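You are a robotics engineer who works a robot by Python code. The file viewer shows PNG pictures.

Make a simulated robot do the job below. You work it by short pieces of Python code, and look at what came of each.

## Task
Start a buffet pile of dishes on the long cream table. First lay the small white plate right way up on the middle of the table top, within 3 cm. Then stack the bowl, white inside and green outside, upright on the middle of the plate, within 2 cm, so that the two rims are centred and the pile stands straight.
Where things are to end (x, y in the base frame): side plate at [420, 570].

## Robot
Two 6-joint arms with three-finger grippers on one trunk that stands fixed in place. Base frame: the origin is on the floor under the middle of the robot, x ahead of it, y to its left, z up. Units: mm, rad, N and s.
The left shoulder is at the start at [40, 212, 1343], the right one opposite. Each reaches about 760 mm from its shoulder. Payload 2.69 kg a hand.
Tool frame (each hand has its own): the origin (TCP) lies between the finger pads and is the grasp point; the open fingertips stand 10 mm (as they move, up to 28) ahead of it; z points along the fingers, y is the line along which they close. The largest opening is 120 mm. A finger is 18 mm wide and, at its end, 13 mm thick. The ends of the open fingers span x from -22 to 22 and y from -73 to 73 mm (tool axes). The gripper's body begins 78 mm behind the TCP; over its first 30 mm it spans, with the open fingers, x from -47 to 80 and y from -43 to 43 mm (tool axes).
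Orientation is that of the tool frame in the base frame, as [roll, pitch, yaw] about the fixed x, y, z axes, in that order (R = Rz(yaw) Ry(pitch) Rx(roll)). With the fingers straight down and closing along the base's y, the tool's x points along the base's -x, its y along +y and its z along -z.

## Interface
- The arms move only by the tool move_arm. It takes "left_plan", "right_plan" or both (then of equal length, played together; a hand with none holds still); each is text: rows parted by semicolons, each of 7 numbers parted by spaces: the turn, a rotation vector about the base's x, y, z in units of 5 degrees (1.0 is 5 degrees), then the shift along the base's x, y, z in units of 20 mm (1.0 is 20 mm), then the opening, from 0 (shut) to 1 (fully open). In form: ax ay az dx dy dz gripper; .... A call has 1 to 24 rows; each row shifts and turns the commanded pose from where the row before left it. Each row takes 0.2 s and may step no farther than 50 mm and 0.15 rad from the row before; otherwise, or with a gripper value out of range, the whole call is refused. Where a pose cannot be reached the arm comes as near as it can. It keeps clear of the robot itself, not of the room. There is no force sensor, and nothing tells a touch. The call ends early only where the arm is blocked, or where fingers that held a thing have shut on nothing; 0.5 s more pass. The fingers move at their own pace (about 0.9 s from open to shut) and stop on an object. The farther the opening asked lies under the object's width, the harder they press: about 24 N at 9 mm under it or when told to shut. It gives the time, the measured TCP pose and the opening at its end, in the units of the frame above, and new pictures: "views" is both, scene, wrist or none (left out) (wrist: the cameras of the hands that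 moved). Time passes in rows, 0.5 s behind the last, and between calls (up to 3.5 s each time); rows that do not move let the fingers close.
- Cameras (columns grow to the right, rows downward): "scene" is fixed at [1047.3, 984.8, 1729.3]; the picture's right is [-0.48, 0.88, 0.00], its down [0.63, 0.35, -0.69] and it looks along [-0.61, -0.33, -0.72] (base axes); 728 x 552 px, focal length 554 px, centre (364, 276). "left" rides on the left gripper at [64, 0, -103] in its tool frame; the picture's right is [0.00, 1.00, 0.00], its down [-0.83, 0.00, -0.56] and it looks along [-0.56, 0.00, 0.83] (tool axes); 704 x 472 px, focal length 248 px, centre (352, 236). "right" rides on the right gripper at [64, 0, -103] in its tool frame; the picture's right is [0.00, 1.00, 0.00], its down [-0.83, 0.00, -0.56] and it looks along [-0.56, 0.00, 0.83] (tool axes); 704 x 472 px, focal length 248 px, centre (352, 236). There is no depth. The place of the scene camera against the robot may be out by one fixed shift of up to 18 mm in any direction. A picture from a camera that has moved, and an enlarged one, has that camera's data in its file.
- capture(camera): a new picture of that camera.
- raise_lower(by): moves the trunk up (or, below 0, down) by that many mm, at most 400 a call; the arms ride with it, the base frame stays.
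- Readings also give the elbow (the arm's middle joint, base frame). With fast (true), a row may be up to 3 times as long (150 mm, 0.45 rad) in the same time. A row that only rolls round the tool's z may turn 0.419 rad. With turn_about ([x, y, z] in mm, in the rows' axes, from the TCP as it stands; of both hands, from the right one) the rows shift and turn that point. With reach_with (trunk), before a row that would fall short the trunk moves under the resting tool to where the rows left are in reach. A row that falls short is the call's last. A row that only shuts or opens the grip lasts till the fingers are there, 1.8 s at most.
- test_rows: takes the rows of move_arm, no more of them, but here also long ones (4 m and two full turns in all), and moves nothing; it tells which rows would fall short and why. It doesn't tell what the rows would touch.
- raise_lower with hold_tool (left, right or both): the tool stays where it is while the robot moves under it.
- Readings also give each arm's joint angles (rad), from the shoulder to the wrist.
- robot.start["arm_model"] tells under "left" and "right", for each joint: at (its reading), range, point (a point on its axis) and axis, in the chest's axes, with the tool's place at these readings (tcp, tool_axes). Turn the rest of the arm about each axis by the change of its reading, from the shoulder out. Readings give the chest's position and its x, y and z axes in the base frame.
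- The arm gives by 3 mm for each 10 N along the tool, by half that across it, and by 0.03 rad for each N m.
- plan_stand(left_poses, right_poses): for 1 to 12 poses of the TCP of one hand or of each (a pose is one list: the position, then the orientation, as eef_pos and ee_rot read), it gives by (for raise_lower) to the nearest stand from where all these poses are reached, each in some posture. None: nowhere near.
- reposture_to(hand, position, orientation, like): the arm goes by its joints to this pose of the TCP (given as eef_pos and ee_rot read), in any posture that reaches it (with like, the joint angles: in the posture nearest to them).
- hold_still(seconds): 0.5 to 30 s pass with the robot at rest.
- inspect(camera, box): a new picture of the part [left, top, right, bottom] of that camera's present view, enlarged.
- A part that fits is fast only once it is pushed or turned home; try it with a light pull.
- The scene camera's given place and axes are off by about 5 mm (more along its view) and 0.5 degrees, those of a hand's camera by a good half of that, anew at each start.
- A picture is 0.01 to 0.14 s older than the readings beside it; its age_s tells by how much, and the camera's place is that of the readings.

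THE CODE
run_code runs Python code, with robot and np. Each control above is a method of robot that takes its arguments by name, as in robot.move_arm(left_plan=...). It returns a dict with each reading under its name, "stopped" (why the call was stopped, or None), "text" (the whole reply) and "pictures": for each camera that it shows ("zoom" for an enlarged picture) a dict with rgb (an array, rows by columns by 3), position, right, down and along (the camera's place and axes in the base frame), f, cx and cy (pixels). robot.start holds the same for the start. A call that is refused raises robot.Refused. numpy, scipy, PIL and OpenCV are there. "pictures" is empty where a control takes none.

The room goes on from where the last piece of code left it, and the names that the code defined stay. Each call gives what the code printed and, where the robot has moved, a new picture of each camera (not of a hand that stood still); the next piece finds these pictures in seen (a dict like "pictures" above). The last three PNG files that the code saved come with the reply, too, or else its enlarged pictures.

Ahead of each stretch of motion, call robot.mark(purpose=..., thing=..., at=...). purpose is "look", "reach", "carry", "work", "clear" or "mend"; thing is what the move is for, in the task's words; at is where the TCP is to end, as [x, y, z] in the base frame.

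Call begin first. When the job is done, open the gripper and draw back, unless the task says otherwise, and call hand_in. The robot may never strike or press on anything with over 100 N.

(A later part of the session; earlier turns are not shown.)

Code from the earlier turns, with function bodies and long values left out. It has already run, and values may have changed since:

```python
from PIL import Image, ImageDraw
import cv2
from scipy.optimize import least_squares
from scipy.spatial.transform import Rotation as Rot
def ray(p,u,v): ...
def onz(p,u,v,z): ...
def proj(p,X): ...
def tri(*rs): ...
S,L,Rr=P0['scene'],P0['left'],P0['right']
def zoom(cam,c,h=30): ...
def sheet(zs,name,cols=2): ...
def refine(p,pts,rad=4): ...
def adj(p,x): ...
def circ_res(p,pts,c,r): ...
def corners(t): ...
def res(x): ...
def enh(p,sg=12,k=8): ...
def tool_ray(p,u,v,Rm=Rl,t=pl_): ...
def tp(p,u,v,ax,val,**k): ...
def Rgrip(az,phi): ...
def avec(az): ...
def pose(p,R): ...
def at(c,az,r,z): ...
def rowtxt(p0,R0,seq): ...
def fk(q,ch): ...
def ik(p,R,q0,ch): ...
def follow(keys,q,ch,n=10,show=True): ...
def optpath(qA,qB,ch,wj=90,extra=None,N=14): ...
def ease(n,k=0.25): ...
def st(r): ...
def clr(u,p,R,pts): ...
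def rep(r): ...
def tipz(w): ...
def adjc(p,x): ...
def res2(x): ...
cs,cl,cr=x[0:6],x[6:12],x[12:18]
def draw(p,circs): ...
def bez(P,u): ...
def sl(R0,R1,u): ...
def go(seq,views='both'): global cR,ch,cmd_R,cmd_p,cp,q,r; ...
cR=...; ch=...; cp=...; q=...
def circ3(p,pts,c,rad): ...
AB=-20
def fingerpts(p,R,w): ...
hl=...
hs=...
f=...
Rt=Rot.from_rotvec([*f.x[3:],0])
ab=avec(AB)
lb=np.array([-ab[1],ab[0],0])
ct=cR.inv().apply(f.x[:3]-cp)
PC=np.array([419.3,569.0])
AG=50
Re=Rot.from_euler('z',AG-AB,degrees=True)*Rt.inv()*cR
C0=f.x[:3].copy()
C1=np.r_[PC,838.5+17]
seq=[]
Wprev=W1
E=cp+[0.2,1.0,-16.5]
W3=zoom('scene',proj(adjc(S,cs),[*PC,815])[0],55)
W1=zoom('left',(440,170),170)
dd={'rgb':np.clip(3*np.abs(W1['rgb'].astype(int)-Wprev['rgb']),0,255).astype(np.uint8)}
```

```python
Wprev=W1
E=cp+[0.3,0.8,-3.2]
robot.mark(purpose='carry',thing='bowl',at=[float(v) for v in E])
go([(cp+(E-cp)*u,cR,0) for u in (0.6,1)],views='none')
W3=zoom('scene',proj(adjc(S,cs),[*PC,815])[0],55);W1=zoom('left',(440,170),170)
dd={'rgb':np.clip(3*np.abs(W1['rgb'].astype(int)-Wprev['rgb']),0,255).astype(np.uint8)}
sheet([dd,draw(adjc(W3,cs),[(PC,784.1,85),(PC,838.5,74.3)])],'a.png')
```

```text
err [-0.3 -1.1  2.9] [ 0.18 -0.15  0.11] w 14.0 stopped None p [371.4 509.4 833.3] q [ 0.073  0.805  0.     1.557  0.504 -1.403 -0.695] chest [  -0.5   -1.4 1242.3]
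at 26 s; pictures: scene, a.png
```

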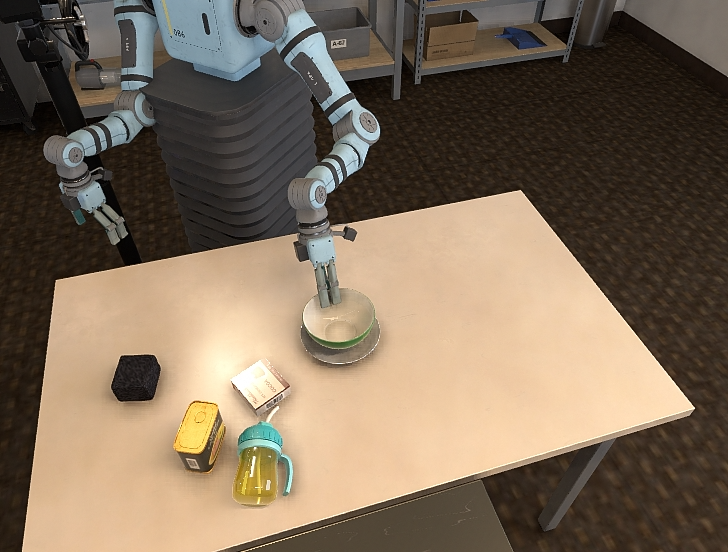

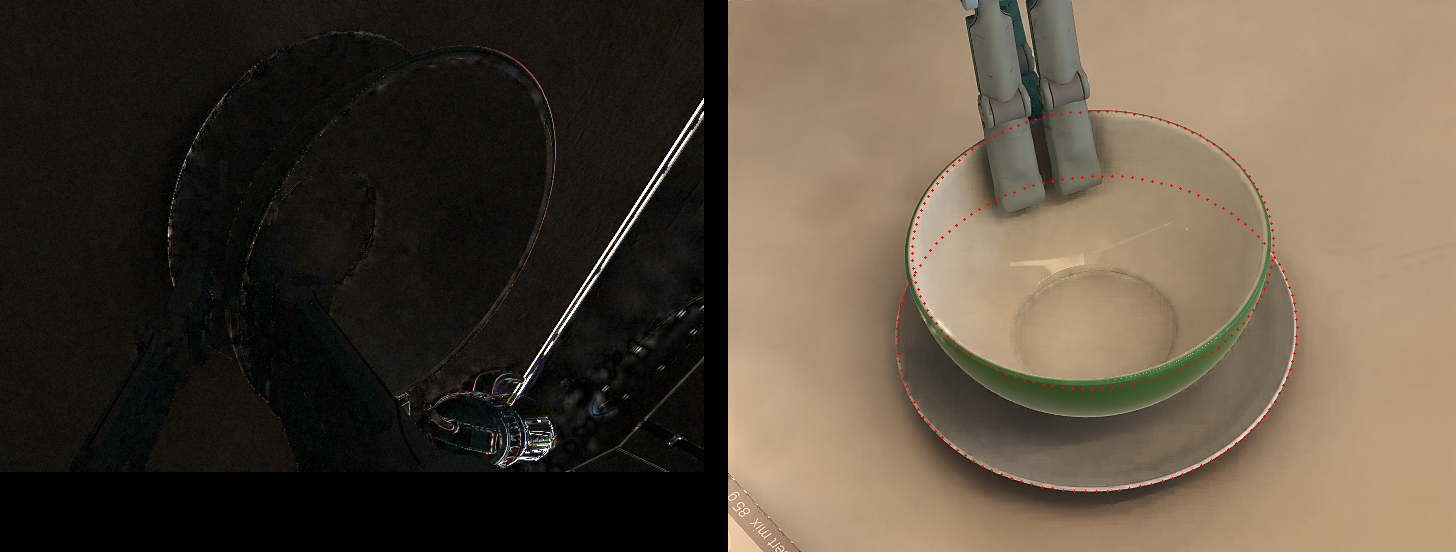

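```python
ag=avec(AG)
E=cp+[0,0,80]-90*avec(62);Rend=Rgrip(56,66)
us=ease(9,.35)
seq=[(cp,cR,42)]+[(bez([cp,cp+[0,0,55]-13*ag,cp+[0,0,78]-30*ag,E],u),sl(cR,Rend,(u-0.3)/0.7),42) for u in us]
for p,R,w in seq:
    W=fingerpts(p,R,w);print(np.hypot(np.linalg.norm(W[:,:2]-PC,axis=1)-73,W[:,2]-839).min().round(),W[:,2].min().round(),end=' | ')
robot.mark(purpose='clear',thing='bowl',at=[float(v) for v in E])
go(seq)
W3=zoom('scene',proj(adjc(S,cs),[*PC,815])[0],50);W1=zoom('left',(480,170),120)
sheet([W1,W3,draw(adjc(W1,cl),[(PC,784.1,85),(PC,838.5,74.3)]),draw(adjc(W3,cs),[(PC,784.1,85),(PC,838.5,74.3)])],'a.png')
```

```text
13.0 794.0 | 12.0 799.0 | 18.0 811.0 | 15.0 829.0 | 28.0 847.0 | 43.0 860.0 | 57.0 868.0 | 69.0 872.0 | 77.0 873.0 | 80.0 874.0 | err [ 1.4  0.5 -5.4] [-0.3   0.41  0.05] w 42.4 stopped None p [330.5 430.4 907.9] q [-0.035  0.871  0.     2.128  0.517 -1.803 -0.271] chest [  -0.4    0.3 1241.3]
at 29 s; pictures: scene, left, a.png
```

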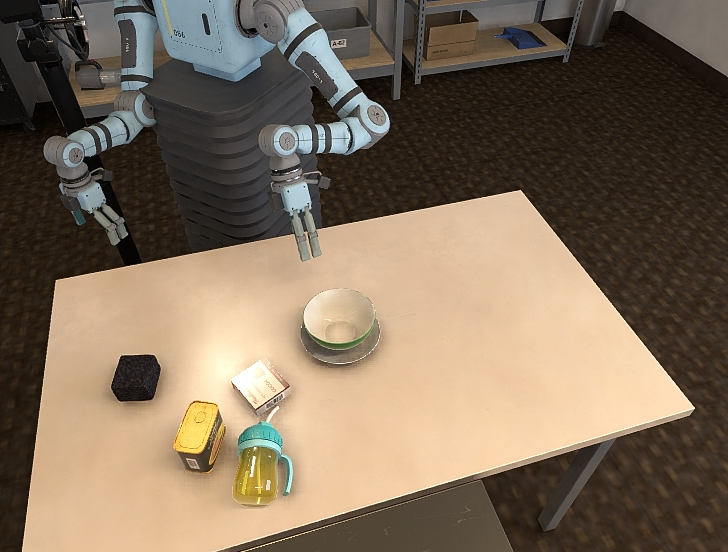

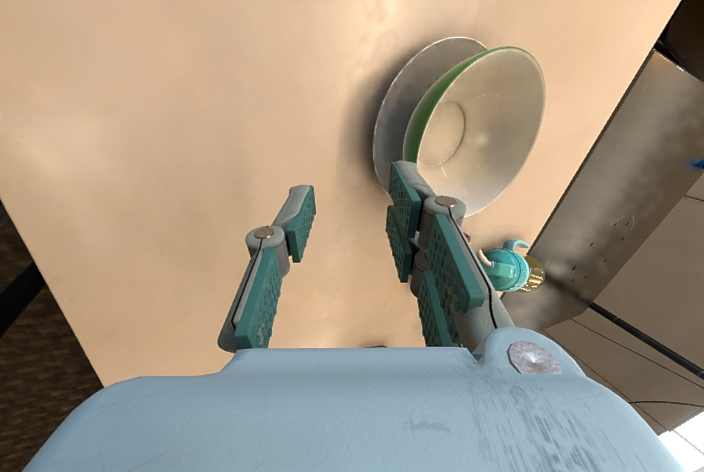

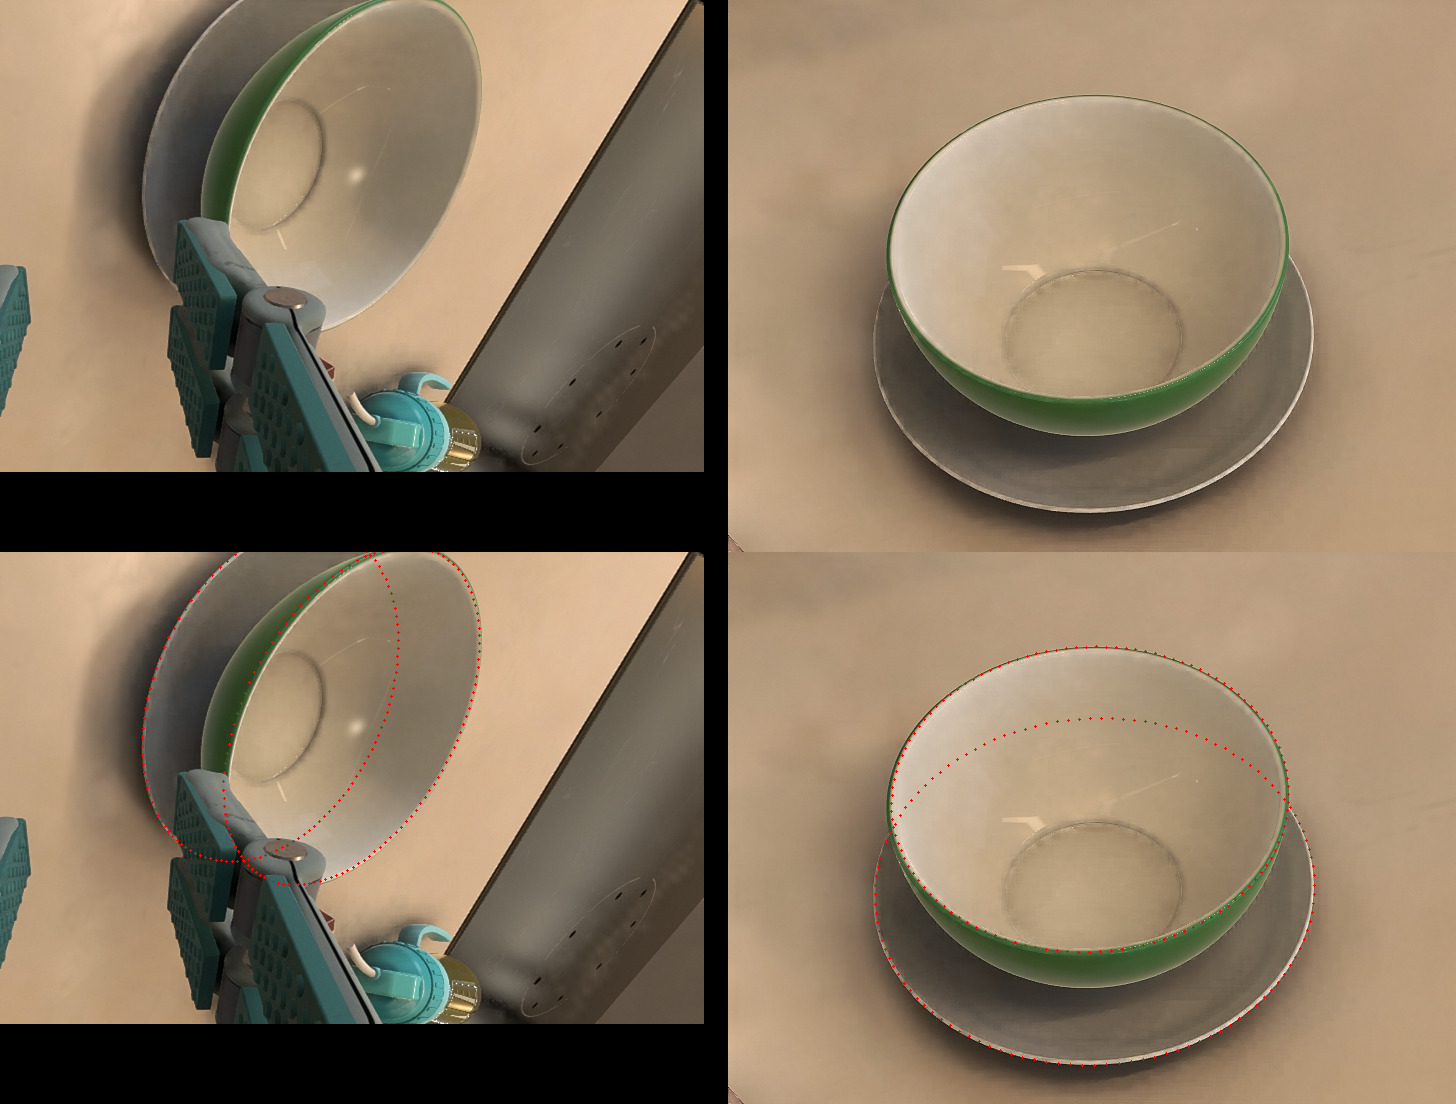

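```python
bl=[(462,15),(478,55),(482,95),(473,160),(448,220),(410,275),(370,311),(330,329),(228,215),(238,160),(262,103),(300,52),(345,13)]
bs=[(159,252),(172,198),(215,144),(280,109),(365,95),(450,108),(515,146),(552,198),(561,245),(547,297),(505,352),(440,388),(360,402),(280,390),(215,355),(173,305)]
pl_s=[(145,340),(157,398),(200,458),(270,499),(360,514),(450,499),(525,452),(572,390),(586,332),(577,285)]
pl_l=[(236,0),(200,38),(168,88),(148,145),(142,205),(150,258)]
fb=least_squares(lambda c:np.r_[circ3(adjc(W1,cl),bl,c,74.5),circ3(adjc(W3,cs),bs,c,74.5)],[420,570,838,0,0],x_scale=[1,1,1,.01,.01]).x
fp=least_squares(lambda c:np.r_[circ_res(adjc(W1,cl),pl_l,c,85),circ_res(adjc(W3,cs),pl_s,c,85)],[420,570,784]).x
print('bowl',fb[:3],'tilt',np.degrees(np.linalg.norm(fb[3:])),'plate',fp,'offset',np.linalg.norm(fb[:2]-fp[:2]))
V0=robot.capture(camera='scene')['pictures']['scene']
d=np.abs(cv2.GaussianBlur(V0['rgb'].astype(float),(0,0),1)-cv2.GaussianBlur(S['rgb'].astype(float),(0,0),1))
Image.fromarray(np.clip(d*4,0,255).astype(np.uint8)).save('b.png')
```

```text
bowl [419.921 569.098 839.507] tilt 0.7442281017725699 plate [419.356 568.192 783.722] offset 1.0672382253096568
at 29 s; pictures: b.png
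```

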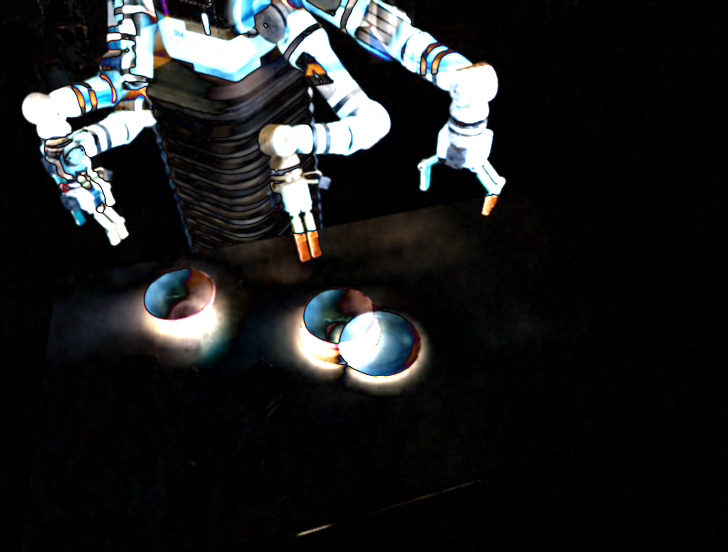

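Request:
hand_in()

```text
Handed in.
```

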